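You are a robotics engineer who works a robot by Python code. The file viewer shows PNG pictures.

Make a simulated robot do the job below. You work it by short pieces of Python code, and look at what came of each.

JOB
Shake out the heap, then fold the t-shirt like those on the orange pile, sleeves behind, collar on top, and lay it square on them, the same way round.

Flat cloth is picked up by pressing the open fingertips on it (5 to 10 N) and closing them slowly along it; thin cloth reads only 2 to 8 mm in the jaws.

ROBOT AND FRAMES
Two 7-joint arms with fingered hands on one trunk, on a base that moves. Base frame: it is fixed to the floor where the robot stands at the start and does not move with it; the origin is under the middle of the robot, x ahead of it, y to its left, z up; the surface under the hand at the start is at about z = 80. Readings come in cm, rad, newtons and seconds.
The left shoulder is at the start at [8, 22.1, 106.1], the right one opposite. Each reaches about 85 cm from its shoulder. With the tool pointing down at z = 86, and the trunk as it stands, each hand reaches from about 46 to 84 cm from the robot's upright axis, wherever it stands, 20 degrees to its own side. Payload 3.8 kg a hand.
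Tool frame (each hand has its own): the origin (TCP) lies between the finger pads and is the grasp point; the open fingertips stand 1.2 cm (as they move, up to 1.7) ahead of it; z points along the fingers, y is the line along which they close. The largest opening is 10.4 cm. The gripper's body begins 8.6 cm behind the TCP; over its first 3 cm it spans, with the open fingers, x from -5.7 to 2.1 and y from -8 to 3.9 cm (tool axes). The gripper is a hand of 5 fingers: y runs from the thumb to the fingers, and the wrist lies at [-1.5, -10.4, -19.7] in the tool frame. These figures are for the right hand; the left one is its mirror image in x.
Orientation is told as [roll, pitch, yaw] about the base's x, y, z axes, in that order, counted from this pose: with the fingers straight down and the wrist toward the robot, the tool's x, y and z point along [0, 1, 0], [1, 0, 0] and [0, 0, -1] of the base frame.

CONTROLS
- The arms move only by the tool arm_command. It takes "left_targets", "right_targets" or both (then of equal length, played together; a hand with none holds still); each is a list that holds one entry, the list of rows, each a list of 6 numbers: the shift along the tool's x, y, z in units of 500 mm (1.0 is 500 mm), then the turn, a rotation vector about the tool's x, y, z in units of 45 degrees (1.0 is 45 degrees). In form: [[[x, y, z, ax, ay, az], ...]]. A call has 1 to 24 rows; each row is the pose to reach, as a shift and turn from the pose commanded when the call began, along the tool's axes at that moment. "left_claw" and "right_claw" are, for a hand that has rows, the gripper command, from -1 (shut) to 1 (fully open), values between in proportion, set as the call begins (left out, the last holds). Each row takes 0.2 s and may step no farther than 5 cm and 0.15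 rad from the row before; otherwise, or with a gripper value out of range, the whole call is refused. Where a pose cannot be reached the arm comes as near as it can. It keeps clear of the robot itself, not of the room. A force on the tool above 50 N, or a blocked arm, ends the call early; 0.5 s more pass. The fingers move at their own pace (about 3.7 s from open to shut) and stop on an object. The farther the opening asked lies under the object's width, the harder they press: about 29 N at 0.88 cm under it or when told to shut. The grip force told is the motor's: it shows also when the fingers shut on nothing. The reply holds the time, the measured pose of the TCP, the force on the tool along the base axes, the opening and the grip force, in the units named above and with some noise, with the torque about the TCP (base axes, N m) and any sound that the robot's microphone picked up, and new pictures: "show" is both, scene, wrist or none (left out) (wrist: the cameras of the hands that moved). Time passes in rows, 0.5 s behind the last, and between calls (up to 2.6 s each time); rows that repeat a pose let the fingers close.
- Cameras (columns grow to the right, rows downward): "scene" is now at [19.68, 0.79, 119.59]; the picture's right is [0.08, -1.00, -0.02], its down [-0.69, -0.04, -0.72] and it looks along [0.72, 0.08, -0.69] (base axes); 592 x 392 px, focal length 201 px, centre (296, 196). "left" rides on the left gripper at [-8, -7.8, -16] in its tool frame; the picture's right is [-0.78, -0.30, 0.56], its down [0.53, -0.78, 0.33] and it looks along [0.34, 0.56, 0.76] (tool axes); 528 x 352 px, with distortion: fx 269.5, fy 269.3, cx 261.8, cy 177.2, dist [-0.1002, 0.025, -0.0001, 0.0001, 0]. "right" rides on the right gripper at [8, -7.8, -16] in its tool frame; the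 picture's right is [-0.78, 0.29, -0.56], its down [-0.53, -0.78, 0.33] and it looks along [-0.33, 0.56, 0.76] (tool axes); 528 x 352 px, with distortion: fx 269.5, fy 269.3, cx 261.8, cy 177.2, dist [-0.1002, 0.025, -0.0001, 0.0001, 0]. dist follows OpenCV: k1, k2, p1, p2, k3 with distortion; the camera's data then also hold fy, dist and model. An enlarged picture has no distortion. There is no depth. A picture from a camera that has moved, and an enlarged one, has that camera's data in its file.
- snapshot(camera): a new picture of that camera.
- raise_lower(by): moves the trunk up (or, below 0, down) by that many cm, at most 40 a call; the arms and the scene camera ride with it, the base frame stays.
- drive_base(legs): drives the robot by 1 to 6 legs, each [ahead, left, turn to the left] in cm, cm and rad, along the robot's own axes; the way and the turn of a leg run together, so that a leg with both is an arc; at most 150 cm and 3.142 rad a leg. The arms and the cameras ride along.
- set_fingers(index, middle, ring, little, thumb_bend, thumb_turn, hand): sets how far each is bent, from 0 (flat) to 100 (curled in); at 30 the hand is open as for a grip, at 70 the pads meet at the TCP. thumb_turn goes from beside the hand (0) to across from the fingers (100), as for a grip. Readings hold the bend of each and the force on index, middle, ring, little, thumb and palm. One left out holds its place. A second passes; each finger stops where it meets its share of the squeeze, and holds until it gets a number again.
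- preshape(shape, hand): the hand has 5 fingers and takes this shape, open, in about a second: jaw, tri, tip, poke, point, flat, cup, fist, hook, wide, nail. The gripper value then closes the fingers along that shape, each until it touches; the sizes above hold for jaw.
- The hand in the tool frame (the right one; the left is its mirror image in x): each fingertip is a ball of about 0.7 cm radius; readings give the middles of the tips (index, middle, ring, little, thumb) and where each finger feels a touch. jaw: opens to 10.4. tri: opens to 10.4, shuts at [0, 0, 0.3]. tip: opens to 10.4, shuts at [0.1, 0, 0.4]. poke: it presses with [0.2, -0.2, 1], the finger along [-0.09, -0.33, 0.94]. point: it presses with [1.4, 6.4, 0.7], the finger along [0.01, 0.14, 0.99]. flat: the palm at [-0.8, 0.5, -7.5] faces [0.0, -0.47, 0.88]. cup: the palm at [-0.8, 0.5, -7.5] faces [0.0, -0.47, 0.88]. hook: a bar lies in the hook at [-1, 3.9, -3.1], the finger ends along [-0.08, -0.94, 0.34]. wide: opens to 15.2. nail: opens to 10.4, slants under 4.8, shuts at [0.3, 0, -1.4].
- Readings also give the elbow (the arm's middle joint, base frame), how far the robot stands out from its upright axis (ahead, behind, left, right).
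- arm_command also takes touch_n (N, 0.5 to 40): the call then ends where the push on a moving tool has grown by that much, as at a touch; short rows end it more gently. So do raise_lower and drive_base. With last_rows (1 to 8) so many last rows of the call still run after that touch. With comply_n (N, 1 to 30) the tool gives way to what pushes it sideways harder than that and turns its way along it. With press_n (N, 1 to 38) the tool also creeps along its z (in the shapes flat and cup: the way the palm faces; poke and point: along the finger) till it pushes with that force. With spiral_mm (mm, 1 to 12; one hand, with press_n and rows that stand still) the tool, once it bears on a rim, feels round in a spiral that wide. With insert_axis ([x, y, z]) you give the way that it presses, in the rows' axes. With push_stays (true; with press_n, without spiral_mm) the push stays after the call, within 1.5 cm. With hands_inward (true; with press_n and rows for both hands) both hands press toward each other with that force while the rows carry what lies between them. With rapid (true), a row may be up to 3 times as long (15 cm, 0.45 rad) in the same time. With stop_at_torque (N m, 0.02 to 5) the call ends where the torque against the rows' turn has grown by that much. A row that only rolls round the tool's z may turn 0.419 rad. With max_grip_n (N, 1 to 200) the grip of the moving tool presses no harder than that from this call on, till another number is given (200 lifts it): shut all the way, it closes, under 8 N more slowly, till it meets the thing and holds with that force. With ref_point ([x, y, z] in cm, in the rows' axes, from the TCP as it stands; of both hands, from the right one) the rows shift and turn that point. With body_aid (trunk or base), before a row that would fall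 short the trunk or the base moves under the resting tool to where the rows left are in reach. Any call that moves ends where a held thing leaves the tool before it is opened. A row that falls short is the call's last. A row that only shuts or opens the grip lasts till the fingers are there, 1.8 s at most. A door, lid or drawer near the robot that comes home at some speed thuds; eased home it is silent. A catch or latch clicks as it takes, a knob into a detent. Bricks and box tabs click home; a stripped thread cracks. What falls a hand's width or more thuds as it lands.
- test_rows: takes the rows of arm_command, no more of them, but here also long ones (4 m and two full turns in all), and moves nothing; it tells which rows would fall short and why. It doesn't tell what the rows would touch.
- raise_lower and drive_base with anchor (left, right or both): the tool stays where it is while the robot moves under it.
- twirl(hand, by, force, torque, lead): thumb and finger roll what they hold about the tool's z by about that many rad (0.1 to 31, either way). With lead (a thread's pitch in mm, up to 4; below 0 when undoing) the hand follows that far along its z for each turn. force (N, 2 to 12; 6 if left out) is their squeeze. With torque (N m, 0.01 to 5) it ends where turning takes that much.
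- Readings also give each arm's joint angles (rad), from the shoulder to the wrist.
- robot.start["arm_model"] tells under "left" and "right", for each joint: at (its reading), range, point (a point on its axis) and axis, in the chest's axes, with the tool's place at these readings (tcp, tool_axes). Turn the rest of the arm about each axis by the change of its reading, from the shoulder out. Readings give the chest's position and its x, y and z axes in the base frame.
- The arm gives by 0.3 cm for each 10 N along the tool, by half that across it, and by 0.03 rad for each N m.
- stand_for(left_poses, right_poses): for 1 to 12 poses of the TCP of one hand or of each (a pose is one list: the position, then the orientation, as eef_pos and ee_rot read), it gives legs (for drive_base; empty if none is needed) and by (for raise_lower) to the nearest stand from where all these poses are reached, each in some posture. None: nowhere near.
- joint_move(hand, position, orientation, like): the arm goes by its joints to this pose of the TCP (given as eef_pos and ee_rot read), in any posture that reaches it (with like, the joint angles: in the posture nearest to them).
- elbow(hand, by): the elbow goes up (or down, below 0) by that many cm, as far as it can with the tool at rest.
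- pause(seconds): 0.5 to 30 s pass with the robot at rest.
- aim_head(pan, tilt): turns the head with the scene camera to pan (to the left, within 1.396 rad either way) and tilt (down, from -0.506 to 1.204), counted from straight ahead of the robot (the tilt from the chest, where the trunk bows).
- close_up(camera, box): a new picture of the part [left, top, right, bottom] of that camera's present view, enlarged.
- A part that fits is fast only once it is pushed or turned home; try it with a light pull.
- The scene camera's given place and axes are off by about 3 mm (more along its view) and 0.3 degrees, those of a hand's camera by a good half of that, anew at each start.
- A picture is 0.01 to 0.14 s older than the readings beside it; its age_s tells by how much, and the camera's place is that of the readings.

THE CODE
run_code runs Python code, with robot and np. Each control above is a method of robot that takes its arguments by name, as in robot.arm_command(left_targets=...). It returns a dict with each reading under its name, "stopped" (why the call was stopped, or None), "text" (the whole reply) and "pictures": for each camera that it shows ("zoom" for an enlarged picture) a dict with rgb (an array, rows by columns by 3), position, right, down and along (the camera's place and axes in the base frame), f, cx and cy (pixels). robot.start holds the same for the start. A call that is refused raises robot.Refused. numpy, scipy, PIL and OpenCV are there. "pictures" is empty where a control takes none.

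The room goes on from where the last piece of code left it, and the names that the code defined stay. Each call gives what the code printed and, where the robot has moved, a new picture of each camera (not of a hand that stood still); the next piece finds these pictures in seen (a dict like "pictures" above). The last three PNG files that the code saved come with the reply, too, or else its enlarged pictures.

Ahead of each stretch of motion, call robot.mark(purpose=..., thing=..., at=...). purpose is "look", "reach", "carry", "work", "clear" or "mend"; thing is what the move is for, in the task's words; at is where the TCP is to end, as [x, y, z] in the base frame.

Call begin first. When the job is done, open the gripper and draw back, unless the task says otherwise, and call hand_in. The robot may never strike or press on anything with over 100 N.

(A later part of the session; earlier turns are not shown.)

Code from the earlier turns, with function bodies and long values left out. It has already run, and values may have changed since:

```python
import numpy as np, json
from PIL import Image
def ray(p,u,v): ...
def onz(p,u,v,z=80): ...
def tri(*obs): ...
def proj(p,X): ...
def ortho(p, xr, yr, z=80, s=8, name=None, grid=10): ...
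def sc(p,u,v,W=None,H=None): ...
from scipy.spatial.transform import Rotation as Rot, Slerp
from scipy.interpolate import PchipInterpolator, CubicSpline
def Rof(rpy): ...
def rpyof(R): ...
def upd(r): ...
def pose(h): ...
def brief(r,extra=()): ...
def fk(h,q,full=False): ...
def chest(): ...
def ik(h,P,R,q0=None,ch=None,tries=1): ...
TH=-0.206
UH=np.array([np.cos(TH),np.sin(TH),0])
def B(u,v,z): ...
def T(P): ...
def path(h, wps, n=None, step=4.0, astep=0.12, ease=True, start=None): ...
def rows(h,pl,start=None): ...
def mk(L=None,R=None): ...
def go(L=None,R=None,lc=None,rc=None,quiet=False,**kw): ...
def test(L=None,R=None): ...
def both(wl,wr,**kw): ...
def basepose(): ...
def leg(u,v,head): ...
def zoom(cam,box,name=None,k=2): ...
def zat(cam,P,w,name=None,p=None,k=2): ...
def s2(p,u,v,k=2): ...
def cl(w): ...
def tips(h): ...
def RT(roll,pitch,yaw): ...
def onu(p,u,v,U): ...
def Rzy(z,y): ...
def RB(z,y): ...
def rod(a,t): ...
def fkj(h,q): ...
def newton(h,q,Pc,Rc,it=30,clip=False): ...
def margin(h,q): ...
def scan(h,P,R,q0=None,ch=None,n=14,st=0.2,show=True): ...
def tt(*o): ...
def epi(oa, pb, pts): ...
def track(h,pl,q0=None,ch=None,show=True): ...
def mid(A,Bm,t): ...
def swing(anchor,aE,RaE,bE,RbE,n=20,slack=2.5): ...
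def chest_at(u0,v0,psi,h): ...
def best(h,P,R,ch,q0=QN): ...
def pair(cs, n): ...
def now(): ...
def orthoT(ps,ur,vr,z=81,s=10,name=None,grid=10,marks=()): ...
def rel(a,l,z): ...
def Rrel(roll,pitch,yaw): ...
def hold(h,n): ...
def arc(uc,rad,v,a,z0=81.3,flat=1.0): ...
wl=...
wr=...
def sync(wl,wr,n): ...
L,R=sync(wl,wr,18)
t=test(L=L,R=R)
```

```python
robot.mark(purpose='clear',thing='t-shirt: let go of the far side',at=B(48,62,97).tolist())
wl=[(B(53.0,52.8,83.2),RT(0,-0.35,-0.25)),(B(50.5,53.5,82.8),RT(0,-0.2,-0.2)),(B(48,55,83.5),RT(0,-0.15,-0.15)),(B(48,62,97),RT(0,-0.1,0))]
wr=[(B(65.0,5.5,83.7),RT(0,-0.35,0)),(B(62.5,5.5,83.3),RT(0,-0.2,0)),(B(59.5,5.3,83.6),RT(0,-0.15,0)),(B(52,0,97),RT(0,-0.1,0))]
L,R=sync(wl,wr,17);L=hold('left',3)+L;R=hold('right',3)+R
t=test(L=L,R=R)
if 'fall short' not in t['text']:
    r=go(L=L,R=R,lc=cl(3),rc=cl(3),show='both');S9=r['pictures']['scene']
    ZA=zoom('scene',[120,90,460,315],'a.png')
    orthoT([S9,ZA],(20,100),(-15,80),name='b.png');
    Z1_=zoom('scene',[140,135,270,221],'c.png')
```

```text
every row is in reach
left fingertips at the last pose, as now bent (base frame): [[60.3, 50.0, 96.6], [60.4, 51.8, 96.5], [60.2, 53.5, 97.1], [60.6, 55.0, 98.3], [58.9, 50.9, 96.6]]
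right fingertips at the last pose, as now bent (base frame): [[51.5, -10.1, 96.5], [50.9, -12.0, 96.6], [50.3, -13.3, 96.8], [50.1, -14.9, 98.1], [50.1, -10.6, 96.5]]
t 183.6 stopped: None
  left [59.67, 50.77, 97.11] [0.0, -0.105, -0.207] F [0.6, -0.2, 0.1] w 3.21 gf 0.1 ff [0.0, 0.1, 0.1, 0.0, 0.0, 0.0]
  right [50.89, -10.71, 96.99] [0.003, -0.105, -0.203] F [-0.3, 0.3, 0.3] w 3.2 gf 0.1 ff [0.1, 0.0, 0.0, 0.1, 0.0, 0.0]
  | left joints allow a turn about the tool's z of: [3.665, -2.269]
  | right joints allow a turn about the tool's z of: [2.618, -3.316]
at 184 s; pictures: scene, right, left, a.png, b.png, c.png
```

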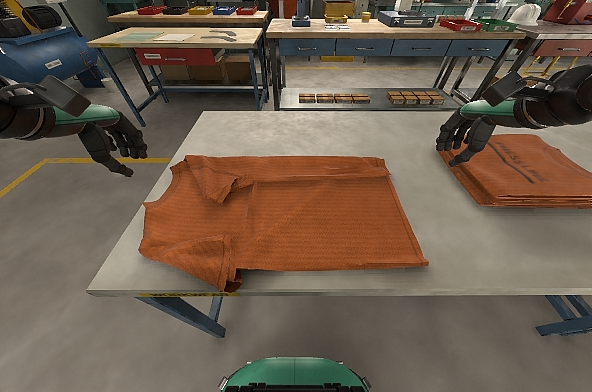

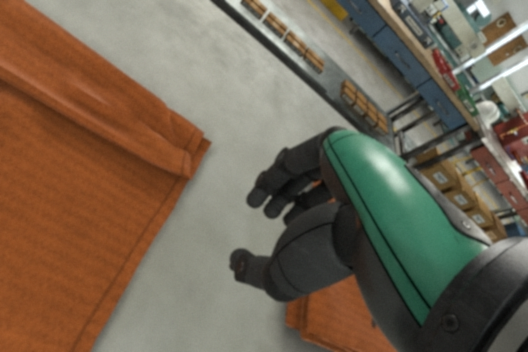

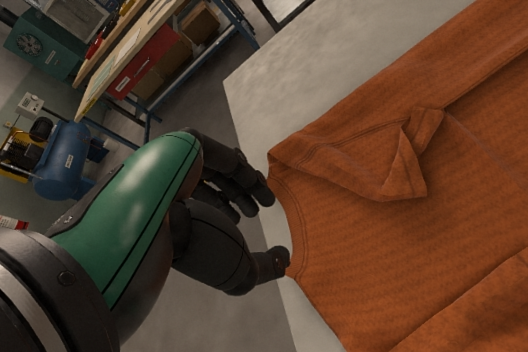

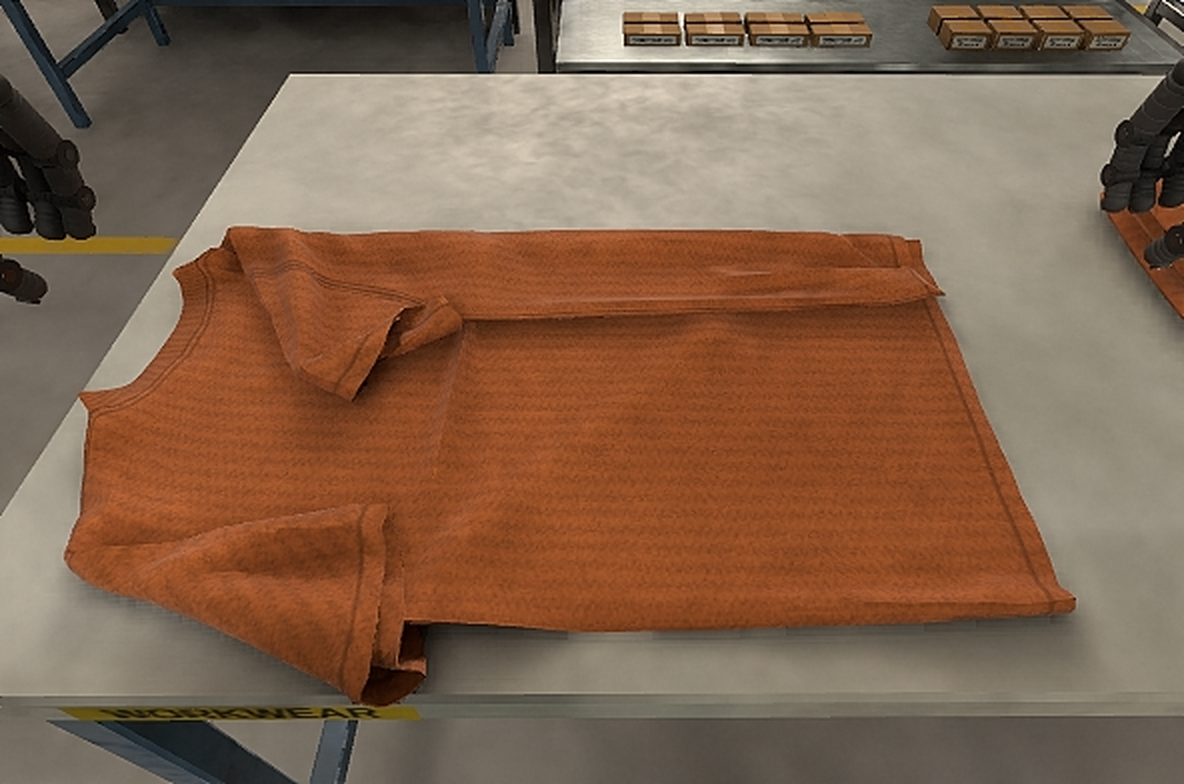

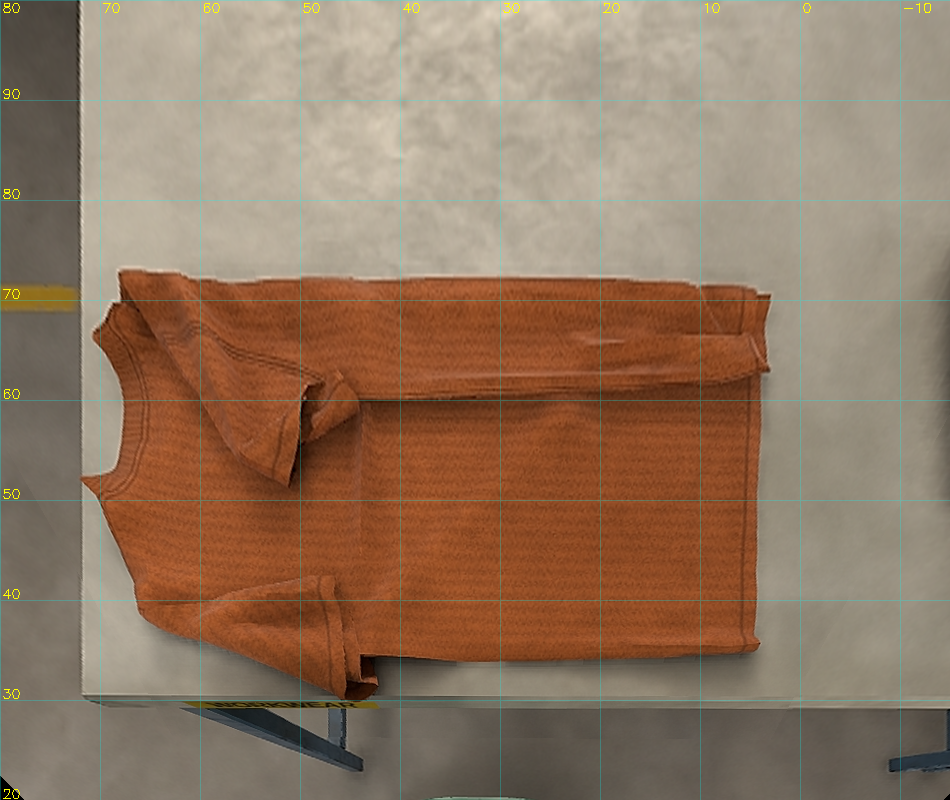

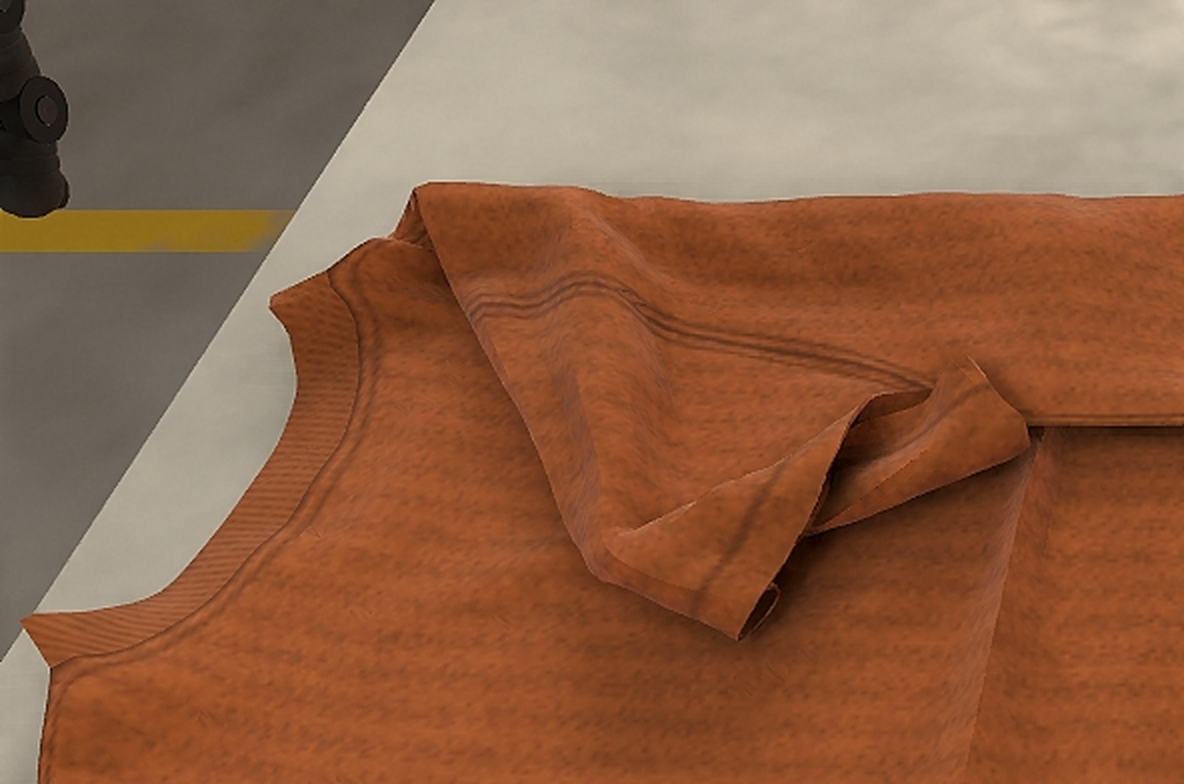

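```python
ZL=zoom('left',[250,90,490,250],'a.png')
ZL2=zoom('left',[260,220,458,352],'b.png')
ZR=zoom('right',[30,60,240,200],'c.png')
print(T(ZL['position']),T(Z1_['position']))
```

```text
[ 38.66810354  53.97051295 112.31      ] [ 17.91283866  31.80648851 121.32      ]
at 184 s; pictures: a.png, b.png, c.png
```

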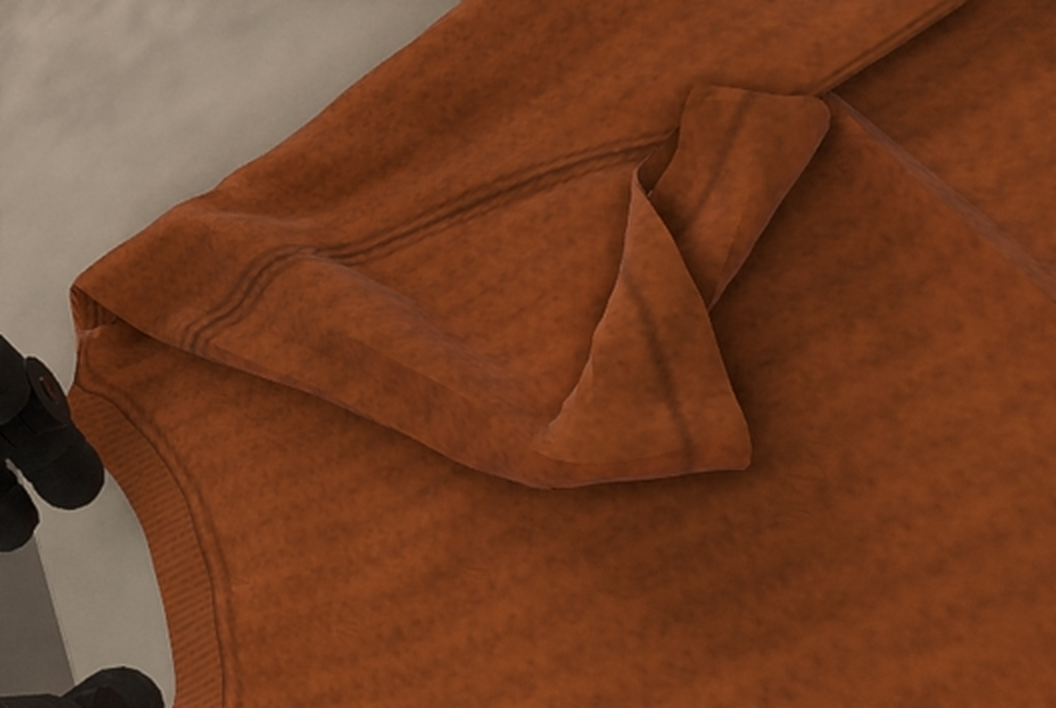

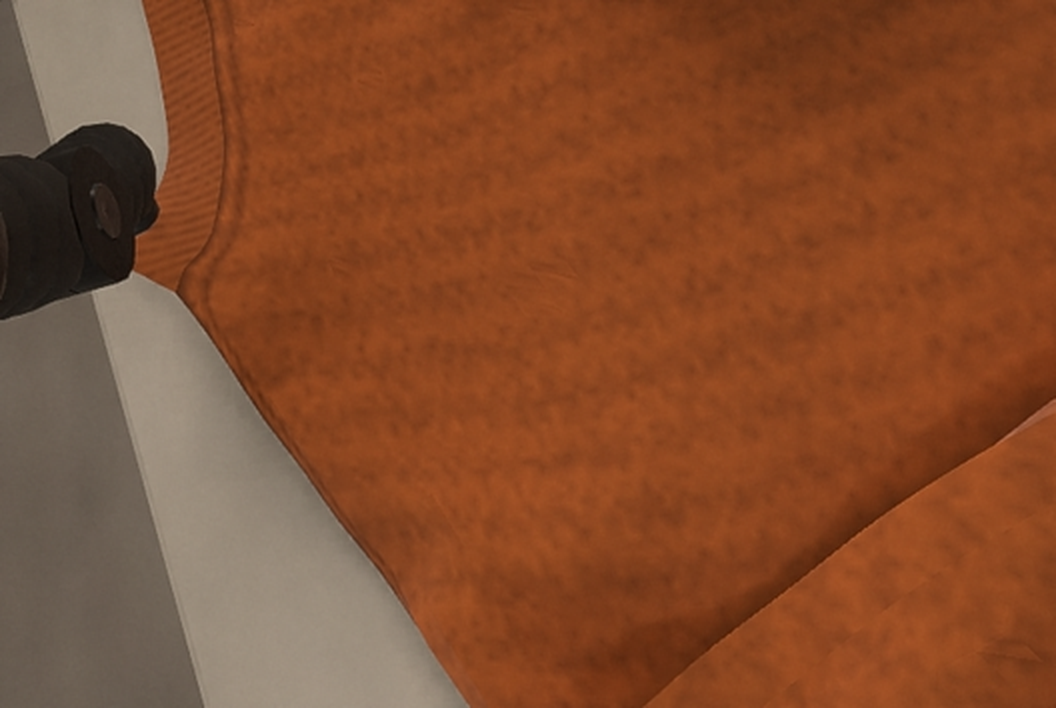

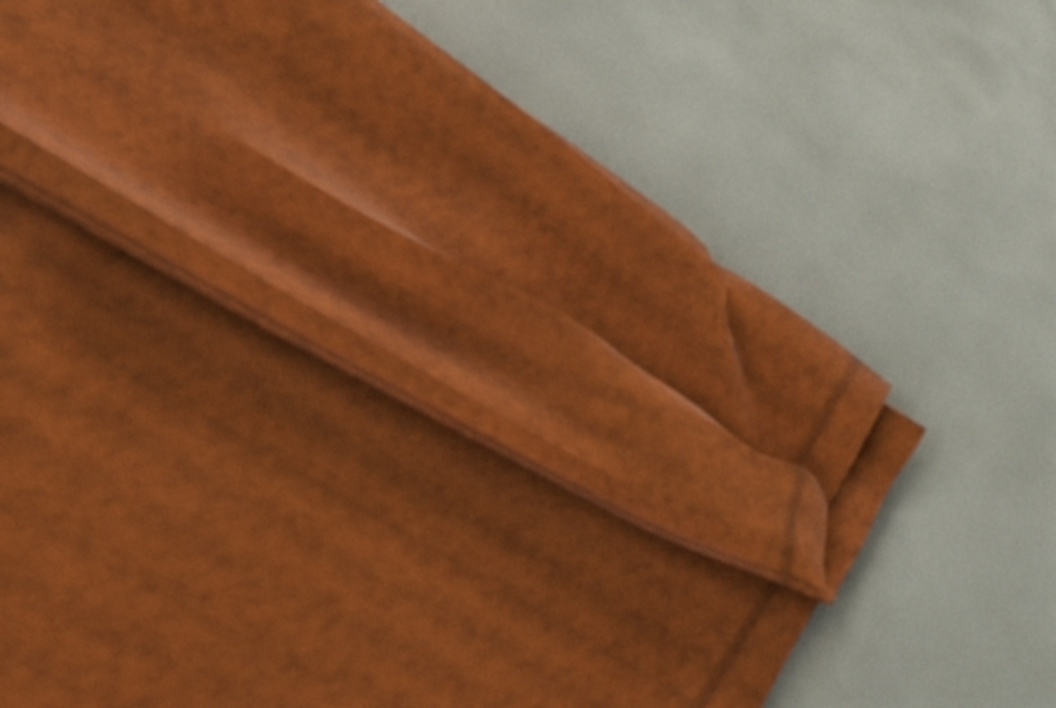

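```python
print('far corner',tt(s2(Z1_,416,188),s2(ZL,73,288)))
print('far rib base',tt(s2(Z1_,328,270),s2(ZL,75,387)))
print('bump',tt(s2(Z1_,385,238),s2(ZL,95,330)))
print('shoulder pt',tt(s2(Z1_,472,315),s2(ZL,195,348)))
print('near rib base',tt(s2(Z1_,50,668),s2(ZL2,178,290)))
print('cuff1',tt(s2(Z1_,738,640),s2(ZL,748,468)))
print('cuff2',tt(s2(Z1_,970,358),s2(ZL,693,87)))
print('cuff3',tt(s2(Z1_,868,397),s2(ZL,638,172)))
print('elbow',tt(s2(Z1_,597,577),s2(ZL,540,487)))
print('armpit',tt(s2(Z1_,1035,428),s2(ZL,828,95)))
print('hem flap',tt(s2(ZA,943,294),s2(ZR,830,600)))
print('hem crease',tt(s2(ZA,920,240),s2(ZR,923,430)))
for v in (55,45):
    pass
print([T(onz(*s2(ZL,*q),z)).round(1).tolist() for z in (81.5,82.5) for q in [(215,190),(330,105),(460,0)]])
print([T(onz(*s2(Z1_,*q),z)).round(1).tolist() for z in (81.5,82.5) for q in [(640,197),(760,202),(1000,195)]])
print([T(onz(*s2(ZR,*q),z)).round(1).tolist() for z in (81.5,82.5) for q in [(380,0),(700,250)]])
print([T(onz(*s2(ZA,*q),z)).round(1).tolist() for z in (81.5,82.5) for q in [(700,229),(830,233)]])
```

```text
far corner ([67.9, 65.1, 84.2], [0.21, 0.21])
far rib base ([63.6, 66.3, 84.3], [0.18, 0.18])
bump ([64.8, 64.7, 84.7], [0.07, 0.07])
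shoulder pt ([63.1, 62.1, 82.9], [0.12, 0.12])
near rib base ([48.7, 68.1, 83.2], [0.18, 0.18])
cuff1 ([50.6, 50.7, 81.9], [0.04, 0.04])
cuff2 ([60.6, 45.6, 83.3], [0.08, 0.08])
cuff3 ([58.7, 48.3, 83.6], [0.08, 0.08])
elbow ([52.6, 55.1, 82.3], [0.04, 0.04])
armpit ([58.4, 43.4, 82.5], [0.02, 0.02])
hem flap ([63.3, 3.1, 80.8], [0.07, 0.07])
hem crease ([70.5, 3.1, 81.2], [0.19, 0.19])
[[70.2, 59.2, 81.5], [70.3, 53.9, 81.5], [70.8, 48.3, 81.5], [69.2, 59.1, 82.5], [69.3, 53.9, 82.5], [69.8, 48.4, 82.5]]
[[71.3, 59.4, 81.5], [71.0, 55.1, 81.5], [71.4, 46.6, 81.5], [70.0, 58.7, 82.5], [69.7, 54.5, 82.5], [70.0, 46.2, 82.5]]
[[72.2, 22.5, 81.5], [71.3, 11.8, 81.5], [71.2, 22.0, 82.5], [70.4, 11.7, 82.5]]
[[71.6, 23.4, 81.5], [70.9, 11.3, 81.5], [70.3, 23.6, 82.5], [69.6, 11.9, 82.5]]
at 184 s; pictures: none, as the robot has not moved
```

```python
for u0 in(-9,-12):
    ch=chest_at(u0,32,0,1.7)
    print(u0,[best('left',B(*p),RT(0,pt,yw),ch)[0] for p,pt,yw in [((41,48,82),0,0),((38,54,98),0,0),((64,56,83),0.2,0),((69,56,83),0.15,0)]],
      [best('right',B(*p),RT(0,pt,yw),ch)[0] for p,pt,yw in [((35.5,6,81.8),0,0),((35.5,6,81.8),-0.2,0),((51,5,83),0.35,0),((56,5,83),0.2,0)]])
robot.mark(purpose='reach',thing='t-shirt: near sleeve and hem corner',at=B(40.5,48.5,82.5).tolist())
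r=upd(robot.drive_base(legs=[leg(-11,32,TH)]));print(T([*basepose()[:2],0]))
S10=r['pictures']['scene']
L,R=both([(B(40.5,49,88.5),RT(0,0,-0.1))],[(B(35.2,6.6,86),RT(0,0,0))],step=2.6)
Z4_=zat('scene',B(38,52,82),130,'c.png')
Z5_=zat('scene',B(37,8,81),90)
t=test(L=L,R=R)
if 'fall short' not in t['text']:
    r=go(L=L,R=R,lc=cl(3.4),rc=cl(3.4),show='both')
    ZL=zoom('left',[190,160,430,320],'a.png');ZR=zoom('right',[130,170,340,310],'b.png')
```

```text
-9 [0.3, 0.21, 0.75, -9] [0.11, 0.01, 0.79, 0.85]
-12 [0.41, 0.32, -9, -9] [0.21, 0.11, 0.81, 0.87]
[-11.19973595  32.03648724   0.        ]
every row is in reach
left fingertips at the last pose, as now bent (base frame): [[51.5, 38.5, 88.1], [52.0, 40.1, 88.1], [52.5, 41.7, 88.5], [53.3, 43.1, 89.7], [47.3, 40.5, 88.2]]
right fingertips at the last pose, as now bent (base frame): [[38.1, -0.5, 85.6], [37.7, -2.2, 85.7], [37.4, -3.9, 86.0], [37.4, -5.3, 87.2], [33.4, -0.2, 85.7]]
t 187.4 stopped: None
  left [49.63, 39.71, 88.47] [0.0, 0.0, -0.307] F [0.4, -0.4, 0.2] w 3.46 gf 0.1 ff [0.0, 0.0, 0.1, 0.0, 0.1, 0.0]
  right [35.79, -0.67, 86.05] [-0.002, -0.001, -0.206] F [-0.1, 0.3, 0.3] w 3.45 gf 0.1 ff [0.0, 0.0, 0.1, 0.0, 0.0, 0.0]
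  | left joints allow a turn about the tool's z of: [3.665, -2.094]
  | right joints allow a turn about the tool's z of: [1.92, -3.84]
at 187 s; pictures: scene, right, left, c.png, a.png, b.png
```

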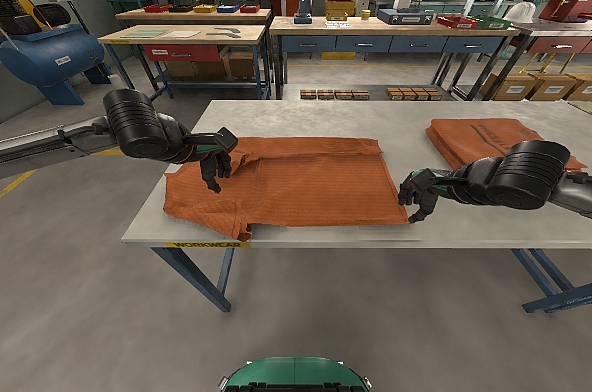

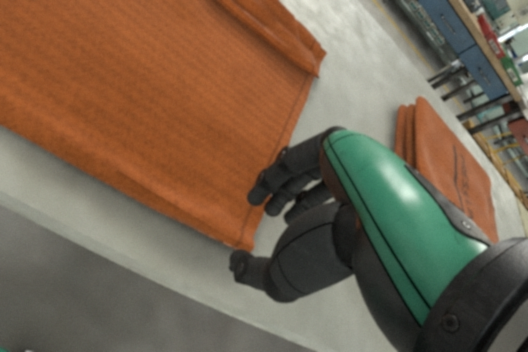

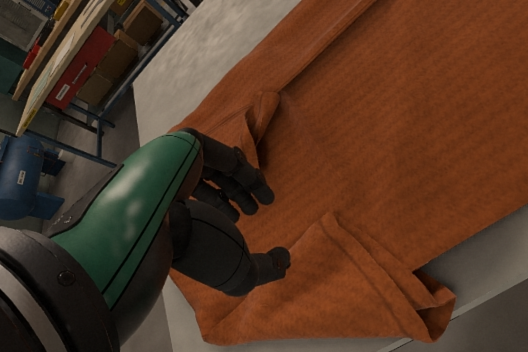

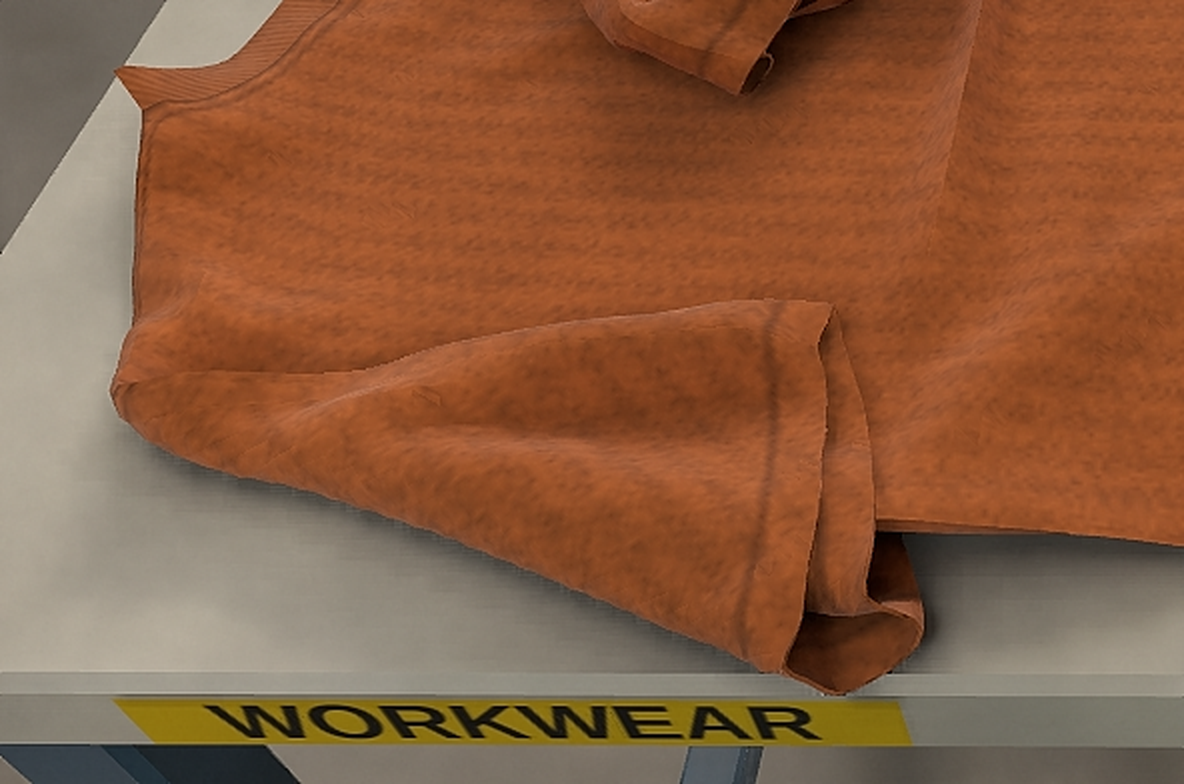

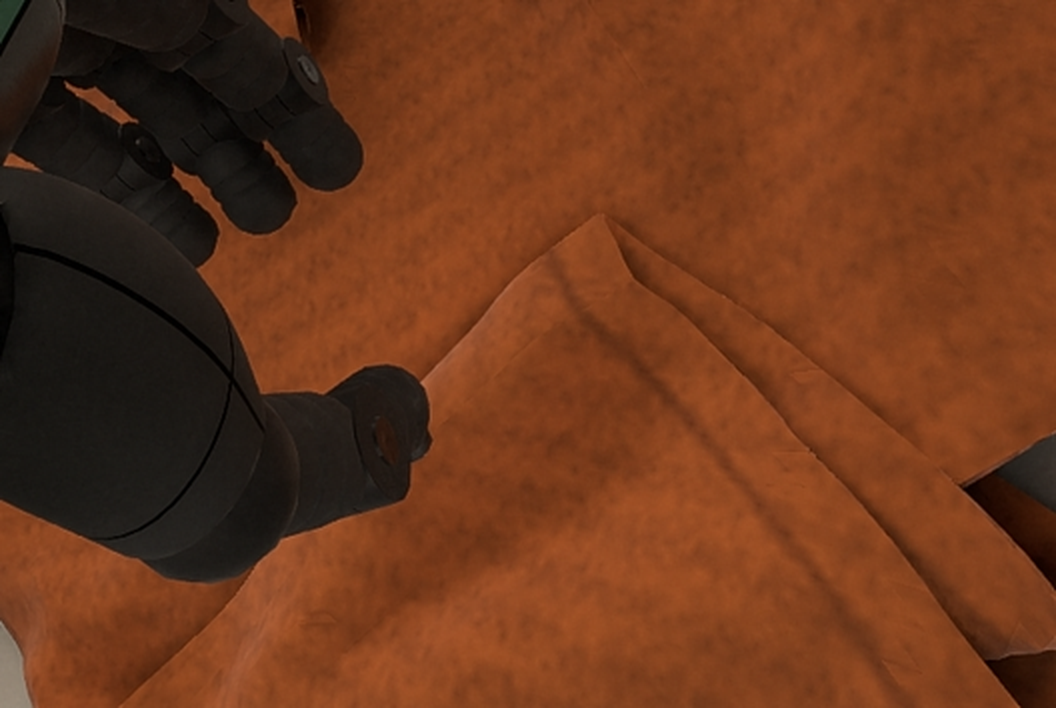

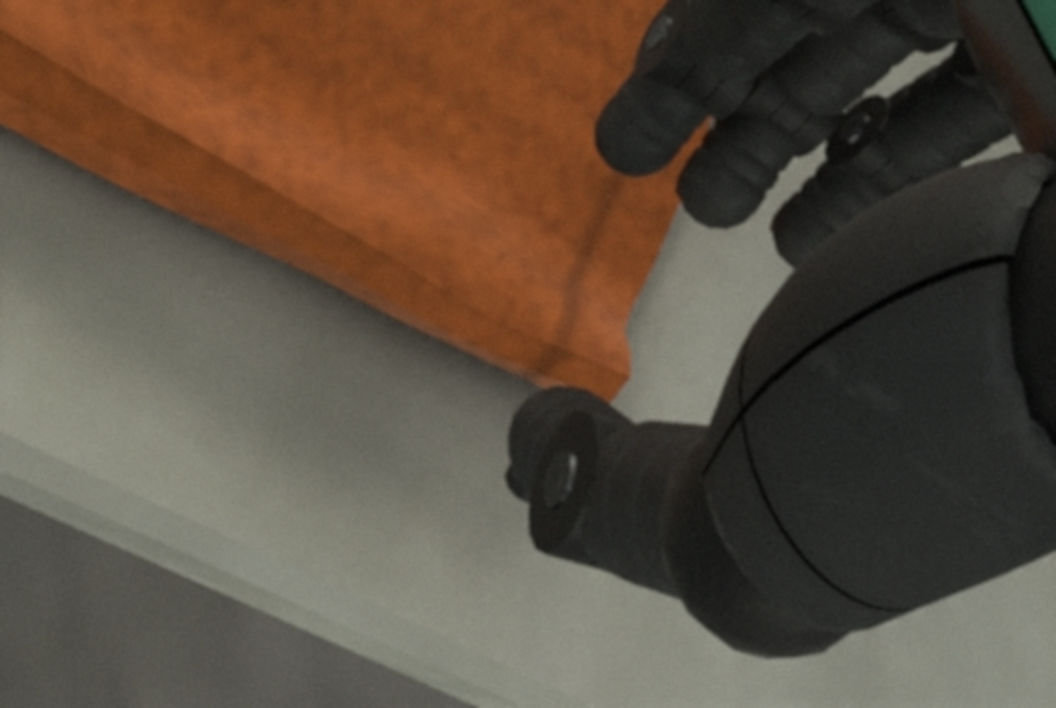

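```python
print('tip',tt(s2(Z4_,832,303),s2(ZL,602,214)))
print('cuff top',tt(s2(Z4_,820,345),s2(ZL,635,280)))
print('stitch',tt(s2(Z4_,778,303),s2(ZL,552,250)))
print('body edge',tt(s2(Z4_,877,525),s2(ZL,962,487)))
print('mark',tt(s2(Z4_,428,397),s2(ZL,318,622)))
print('hem',T(onz(*s2(ZR,628,375),82)).round(1),T(onz(*s2(ZR,610,403),81)).round(1),T(onz(*s2(ZR,535,382),81)).round(1),T(onz(*s2(ZR,0,128),81)).round(1))
Image.fromarray(Z5_['rgb']).resize((1184,784)).save('a.png')
print([T(x).round(1).tolist() for x in tips('left')]);print([T(x).round(1).tolist() for x in tips('right')])
```

```text
tip ([41.4, 45.8, 82.3], [0.23, 0.23])
cuff top ([39.9, 46.0, 82.1], [0.17, 0.17])
stitch ([41.3, 47.2, 82.3], [0.33, 0.33])
body edge ([33.9, 43.4, 82.1], [0.23, 0.23])
mark ([37.6, 55.9, 82.4], [0.35, 0.35])
hem [35.5  4.1 82. ] [35.3  3.8 81. ] [34.9  5.4 81. ] [34.4 15.1 81. ]
[[42.8, 48.2, 88.1], [43.0, 49.8, 88.1], [43.1, 51.5, 88.4], [43.6, 53.0, 89.7], [38.1, 49.5, 88.2]]
[[37.6, 7.3, 85.6], [37.5, 5.6, 85.7], [37.7, 3.8, 86.1], [37.7, 2.5, 87.2], [32.8, 6.7, 85.7]]
at 187 s; pictures: a.png
```

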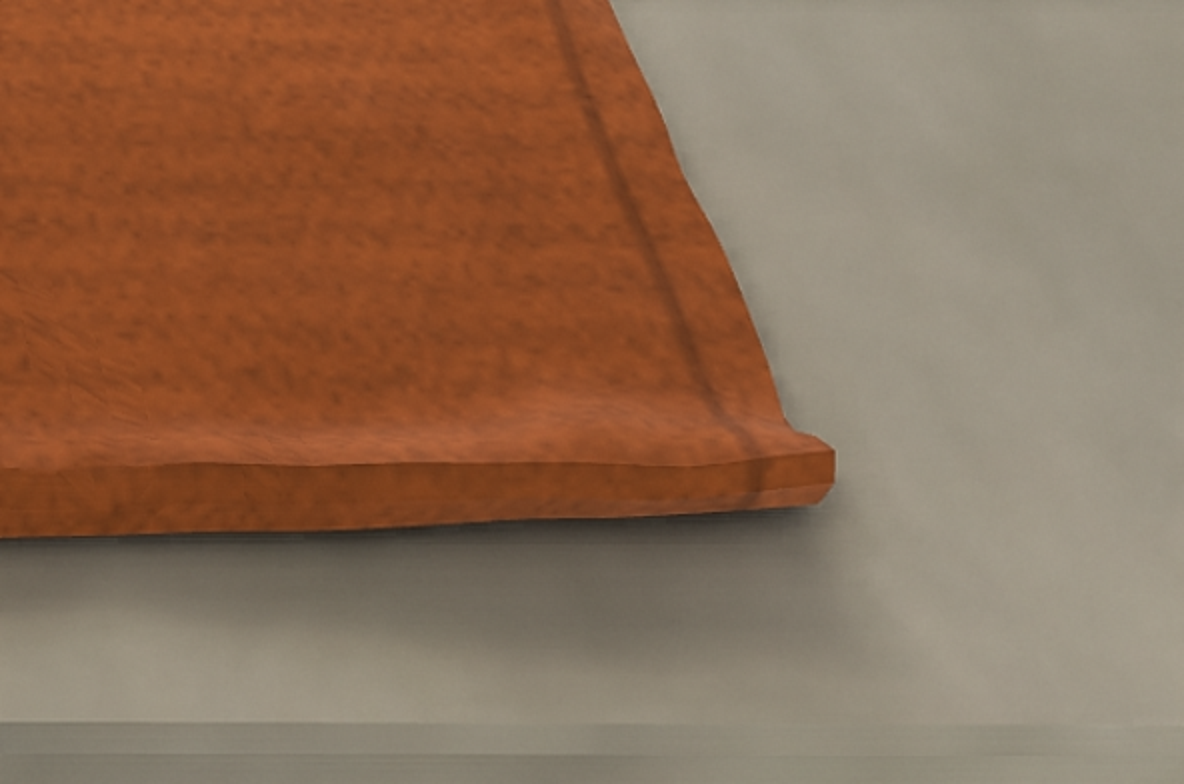

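```python
L,R=both([(B(40.9,47.8,82.1),RT(0,0,0))],[(B(35.3,6.1,82.1),RT(0,0,0))],step=1.4)
r=go(L=L,R=R)
r=go(R=hold('right',3),press_n=4,quiet=True);print(r['right_eef_pos'],r['right_ft_force'])
P,Rr=pose('right')
R=path('right',[(P+1.3*UH,Rr)],n=6,ease=False);R+=[R[-1]]*2
r=go(L=hold('left',8),R=R,lc=-1,rc=-1,quiet=True)
robot.mark(purpose='work',thing='t-shirt: fold the near side and sleeve over the back',at=B(63,55,84).tolist())
L,R=both([(B(40.5,49,87),RT(0,0,0))],[(B(36.5,5.8,84),RT(0,0,0))],step=1.4)
r=go(L=L,R=R,show='both')
ZL=zoom('left',[190,160,430,320],'a.png');ZR=zoom('right',[130,170,340,310],'b.png');ZA=zoom('scene',[140,110,440,308],'c.png')
```

```text
t 189.4 stopped: None
  left [49.81, 38.43, 82.14] [0.0, 0.003, -0.209] F [0.2, 0.0, 0.2] w 3.46 gf 0.0 ff [0.0, 0.0, 0.0, 0.0, 0.0, 0.1]
  right [35.8, -1.28, 82.09] [-0.002, -0.001, -0.206] F [-0.2, 0.2, 0.5] w 3.45 gf 0.1 ff [0.0, 0.0, 0.0, 0.0, 0.0, 0.0]
  | left joints allow a turn about the tool's z of: [3.84, -1.92]
  | right joints allow a turn about the tool's z of: [1.92, -3.84]
[35.79, -1.26, 81.81] [-0.1, 0.0, 3.5]
t 194.2 stopped: None
  left [49.64, 39.66, 87.04] [0.0, 0.0, -0.21] F [-0.2, -0.5, 0.2] w 0.0 gf 3.1 ff [0.0, 0.1, 0.0, 0.0, 0.0, 0.0]
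  right [36.92, -1.69, 83.81] [0.007, -0.002, -0.206] F [-0.2, 0.5, 0.3] w 0.0 gf 29.4 ff [0.0, 0.0, 0.0, 0.0, 0.0, 0.0]
  | left joints allow a turn about the tool's z of: [3.84, -2.269]
  | right joints allow a turn about the tool's z of: [1.92, -3.84]
at 194 s; pictures: scene, right, left, a.png, b.png, c.png
```

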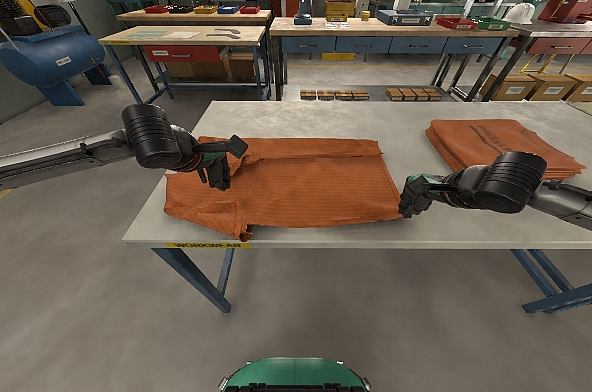

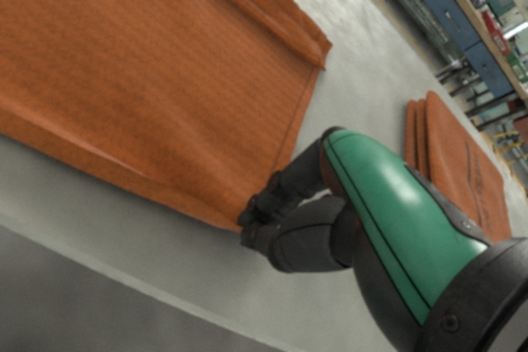

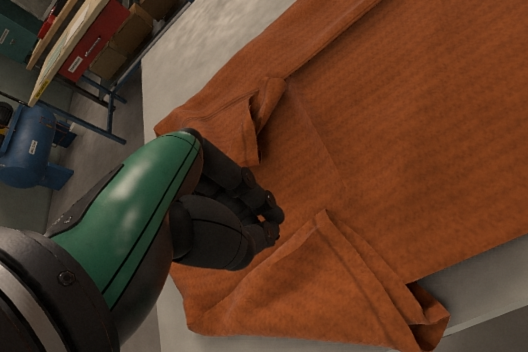

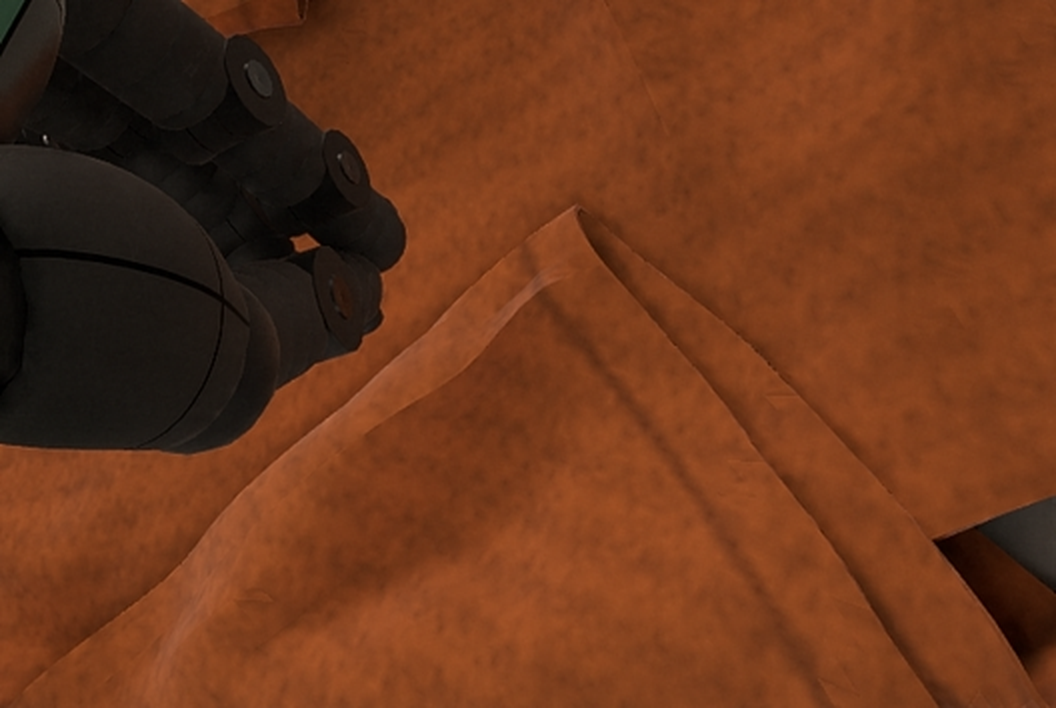

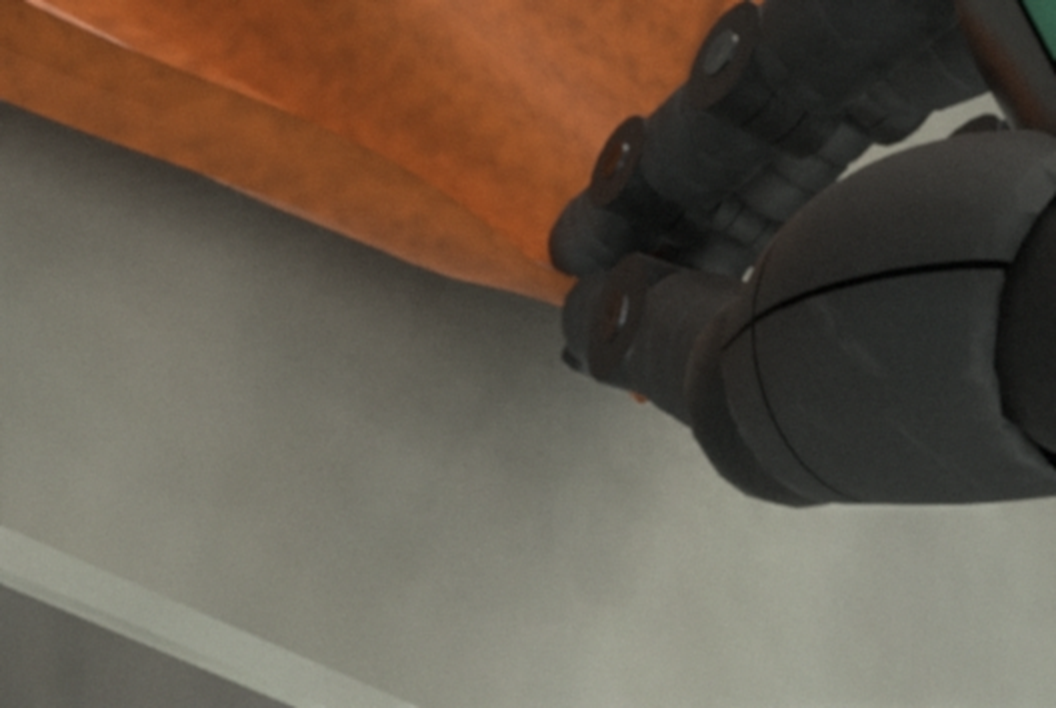

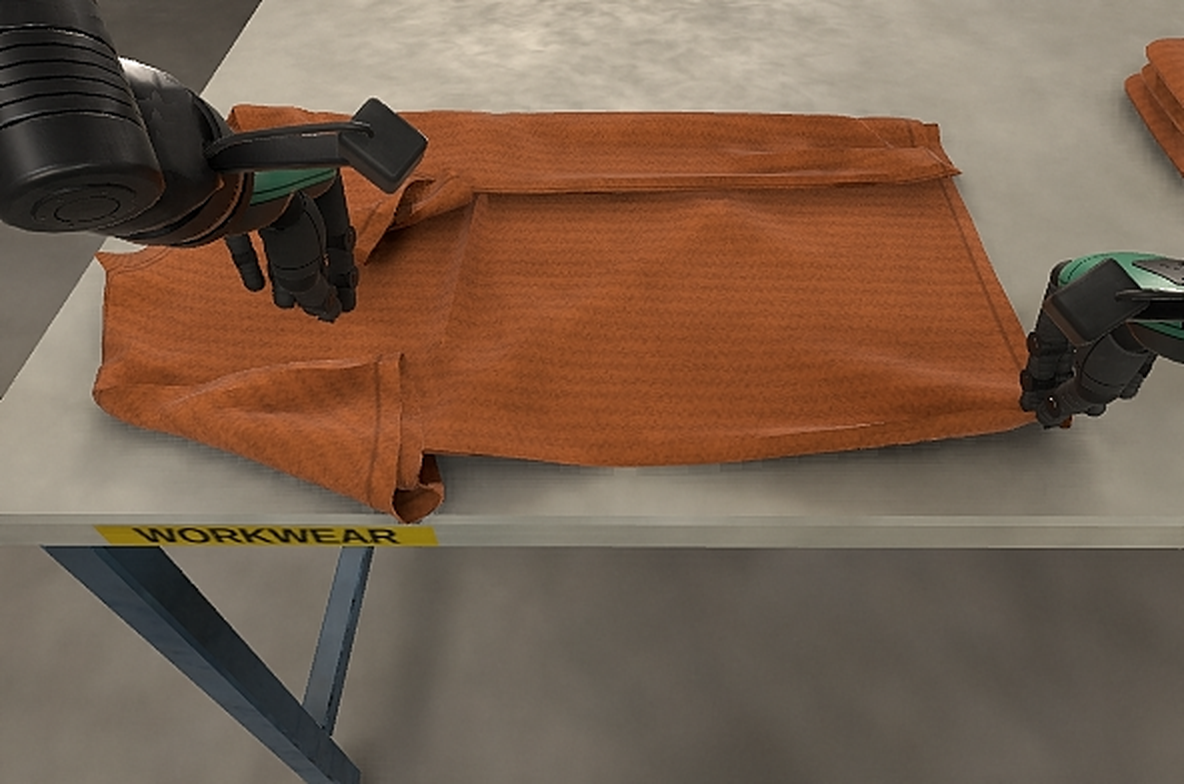

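```python
robot.mark(purpose='mend',thing='t-shirt: near sleeve tip, missed pinch',at=B(40.7,47.9,81.45).tolist())
L=path('left',[(B(40.7,48,84.5),RT(0,0,0))],n=6,ease=False)
r=go(L=L,lc=cl(3.2),quiet=True)
L=path('left',[(B(40.7,47.9,81.45),RT(0,0,0))],step=1.0)
r=go(L=L,show='wrist')
ZL=zoom('left',[190,160,400,300],'a.png')
```

```text
t 197.4 stopped: None
  left [49.71, 38.55, 81.44] [0.0, -0.007, -0.201] F [0.1, -0.2, 0.2] w 3.4 gf 0.0 ff [0.0, 0.0, 0.0, 0.0, 0.1, 0.0]
  right [36.92, -1.69, 83.78] [0.007, -0.002, -0.206] F [-0.3, 0.6, 0.2] w 0.0 gf 29.2 ff [0.1, 0.0, 0.0, 0.0, 0.0, 0.0]
  | left joints allow a turn about the tool's z of: [3.84, -1.92]
at 197 s; pictures: scene, left, a.png
```

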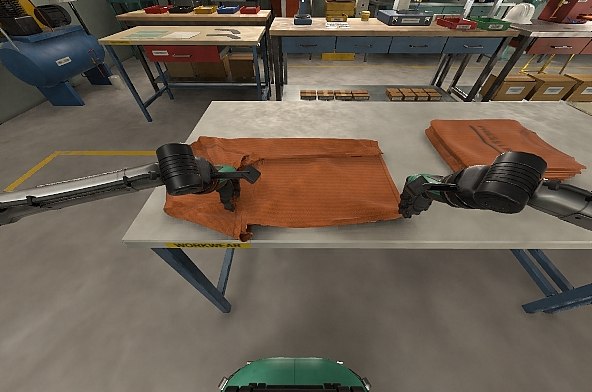

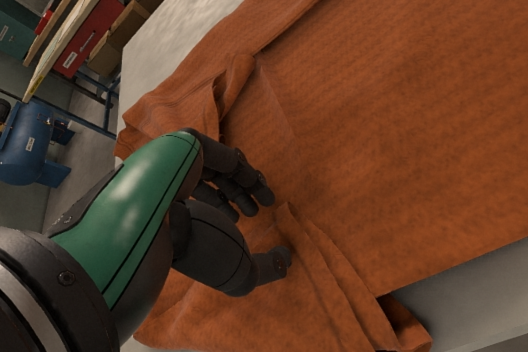

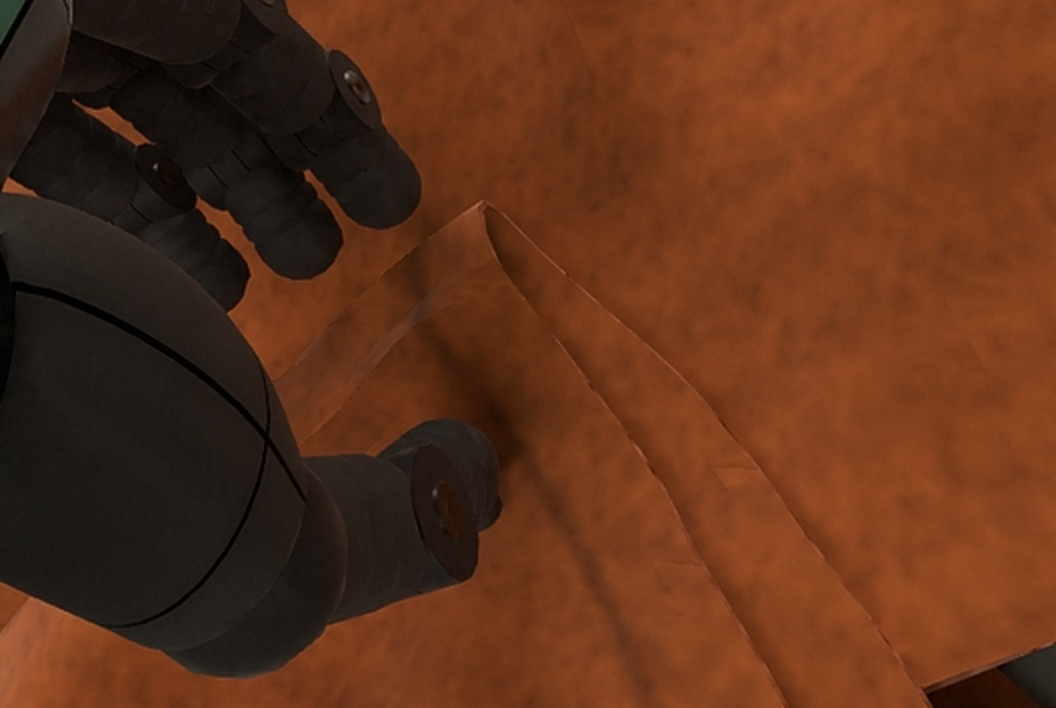

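```python
print(tt(s2(Z4_,832,303),s2(ZL,485,203)))
r=go(L=hold('left',7),lc=-1)
if r['left_grip_force']>15:
    robot.mark(purpose='work',thing='t-shirt: fold the near side and sleeve over the back',at=B(63,55,84).tolist())
    r=go(L=path('left',[(B(40.3,49,86.5),RT(0,0,0))],step=1.4),show='both')
ZL=zoom('left',[190,160,430,320],'a.png');ZA=zoom('scene',[140,140,300,246],'c.png')
```

```text
([41.8, 46.0, 81.6], [0.27, 0.27])
t 201.4 stopped: None
  left [49.64, 38.71, 81.45] [0.0, -0.007, -0.201] F [0.1, -0.7, 0.3] w 0.0 gf 28.7 ff [0.1, 0.0, 0.0, 0.1, 0.0, 0.1]
  right [36.92, -1.69, 83.78] [0.007, -0.002, -0.206] F [-0.3, 0.4, 0.3] w 0.0 gf 29.2 ff [0.1, 0.0, 0.0, 0.0, 0.2, 0.1]
  | left joints allow a turn about the tool's z of: [3.84, -1.92]
t 202.8 stopped: None
  left [49.49, 39.65, 86.45] [0.0, 0.002, -0.201] F [0.3, -0.7, 0.1] w 0.0 gf 28.9 ff [0.1, 0.1, 0.0, 0.0, 0.0, 0.0]
  right [36.92, -1.69, 83.78] [0.007, -0.002, -0.206] F [-0.3, 0.6, 0.3] w 0.0 gf 29.2 ff [0.1, 0.0, 0.1, 0.0, 0.0, 0.0]
  | left joints allow a turn about the tool's z of: [3.84, -1.92]
at 203 s; pictures: scene, left, a.png, c.png
```

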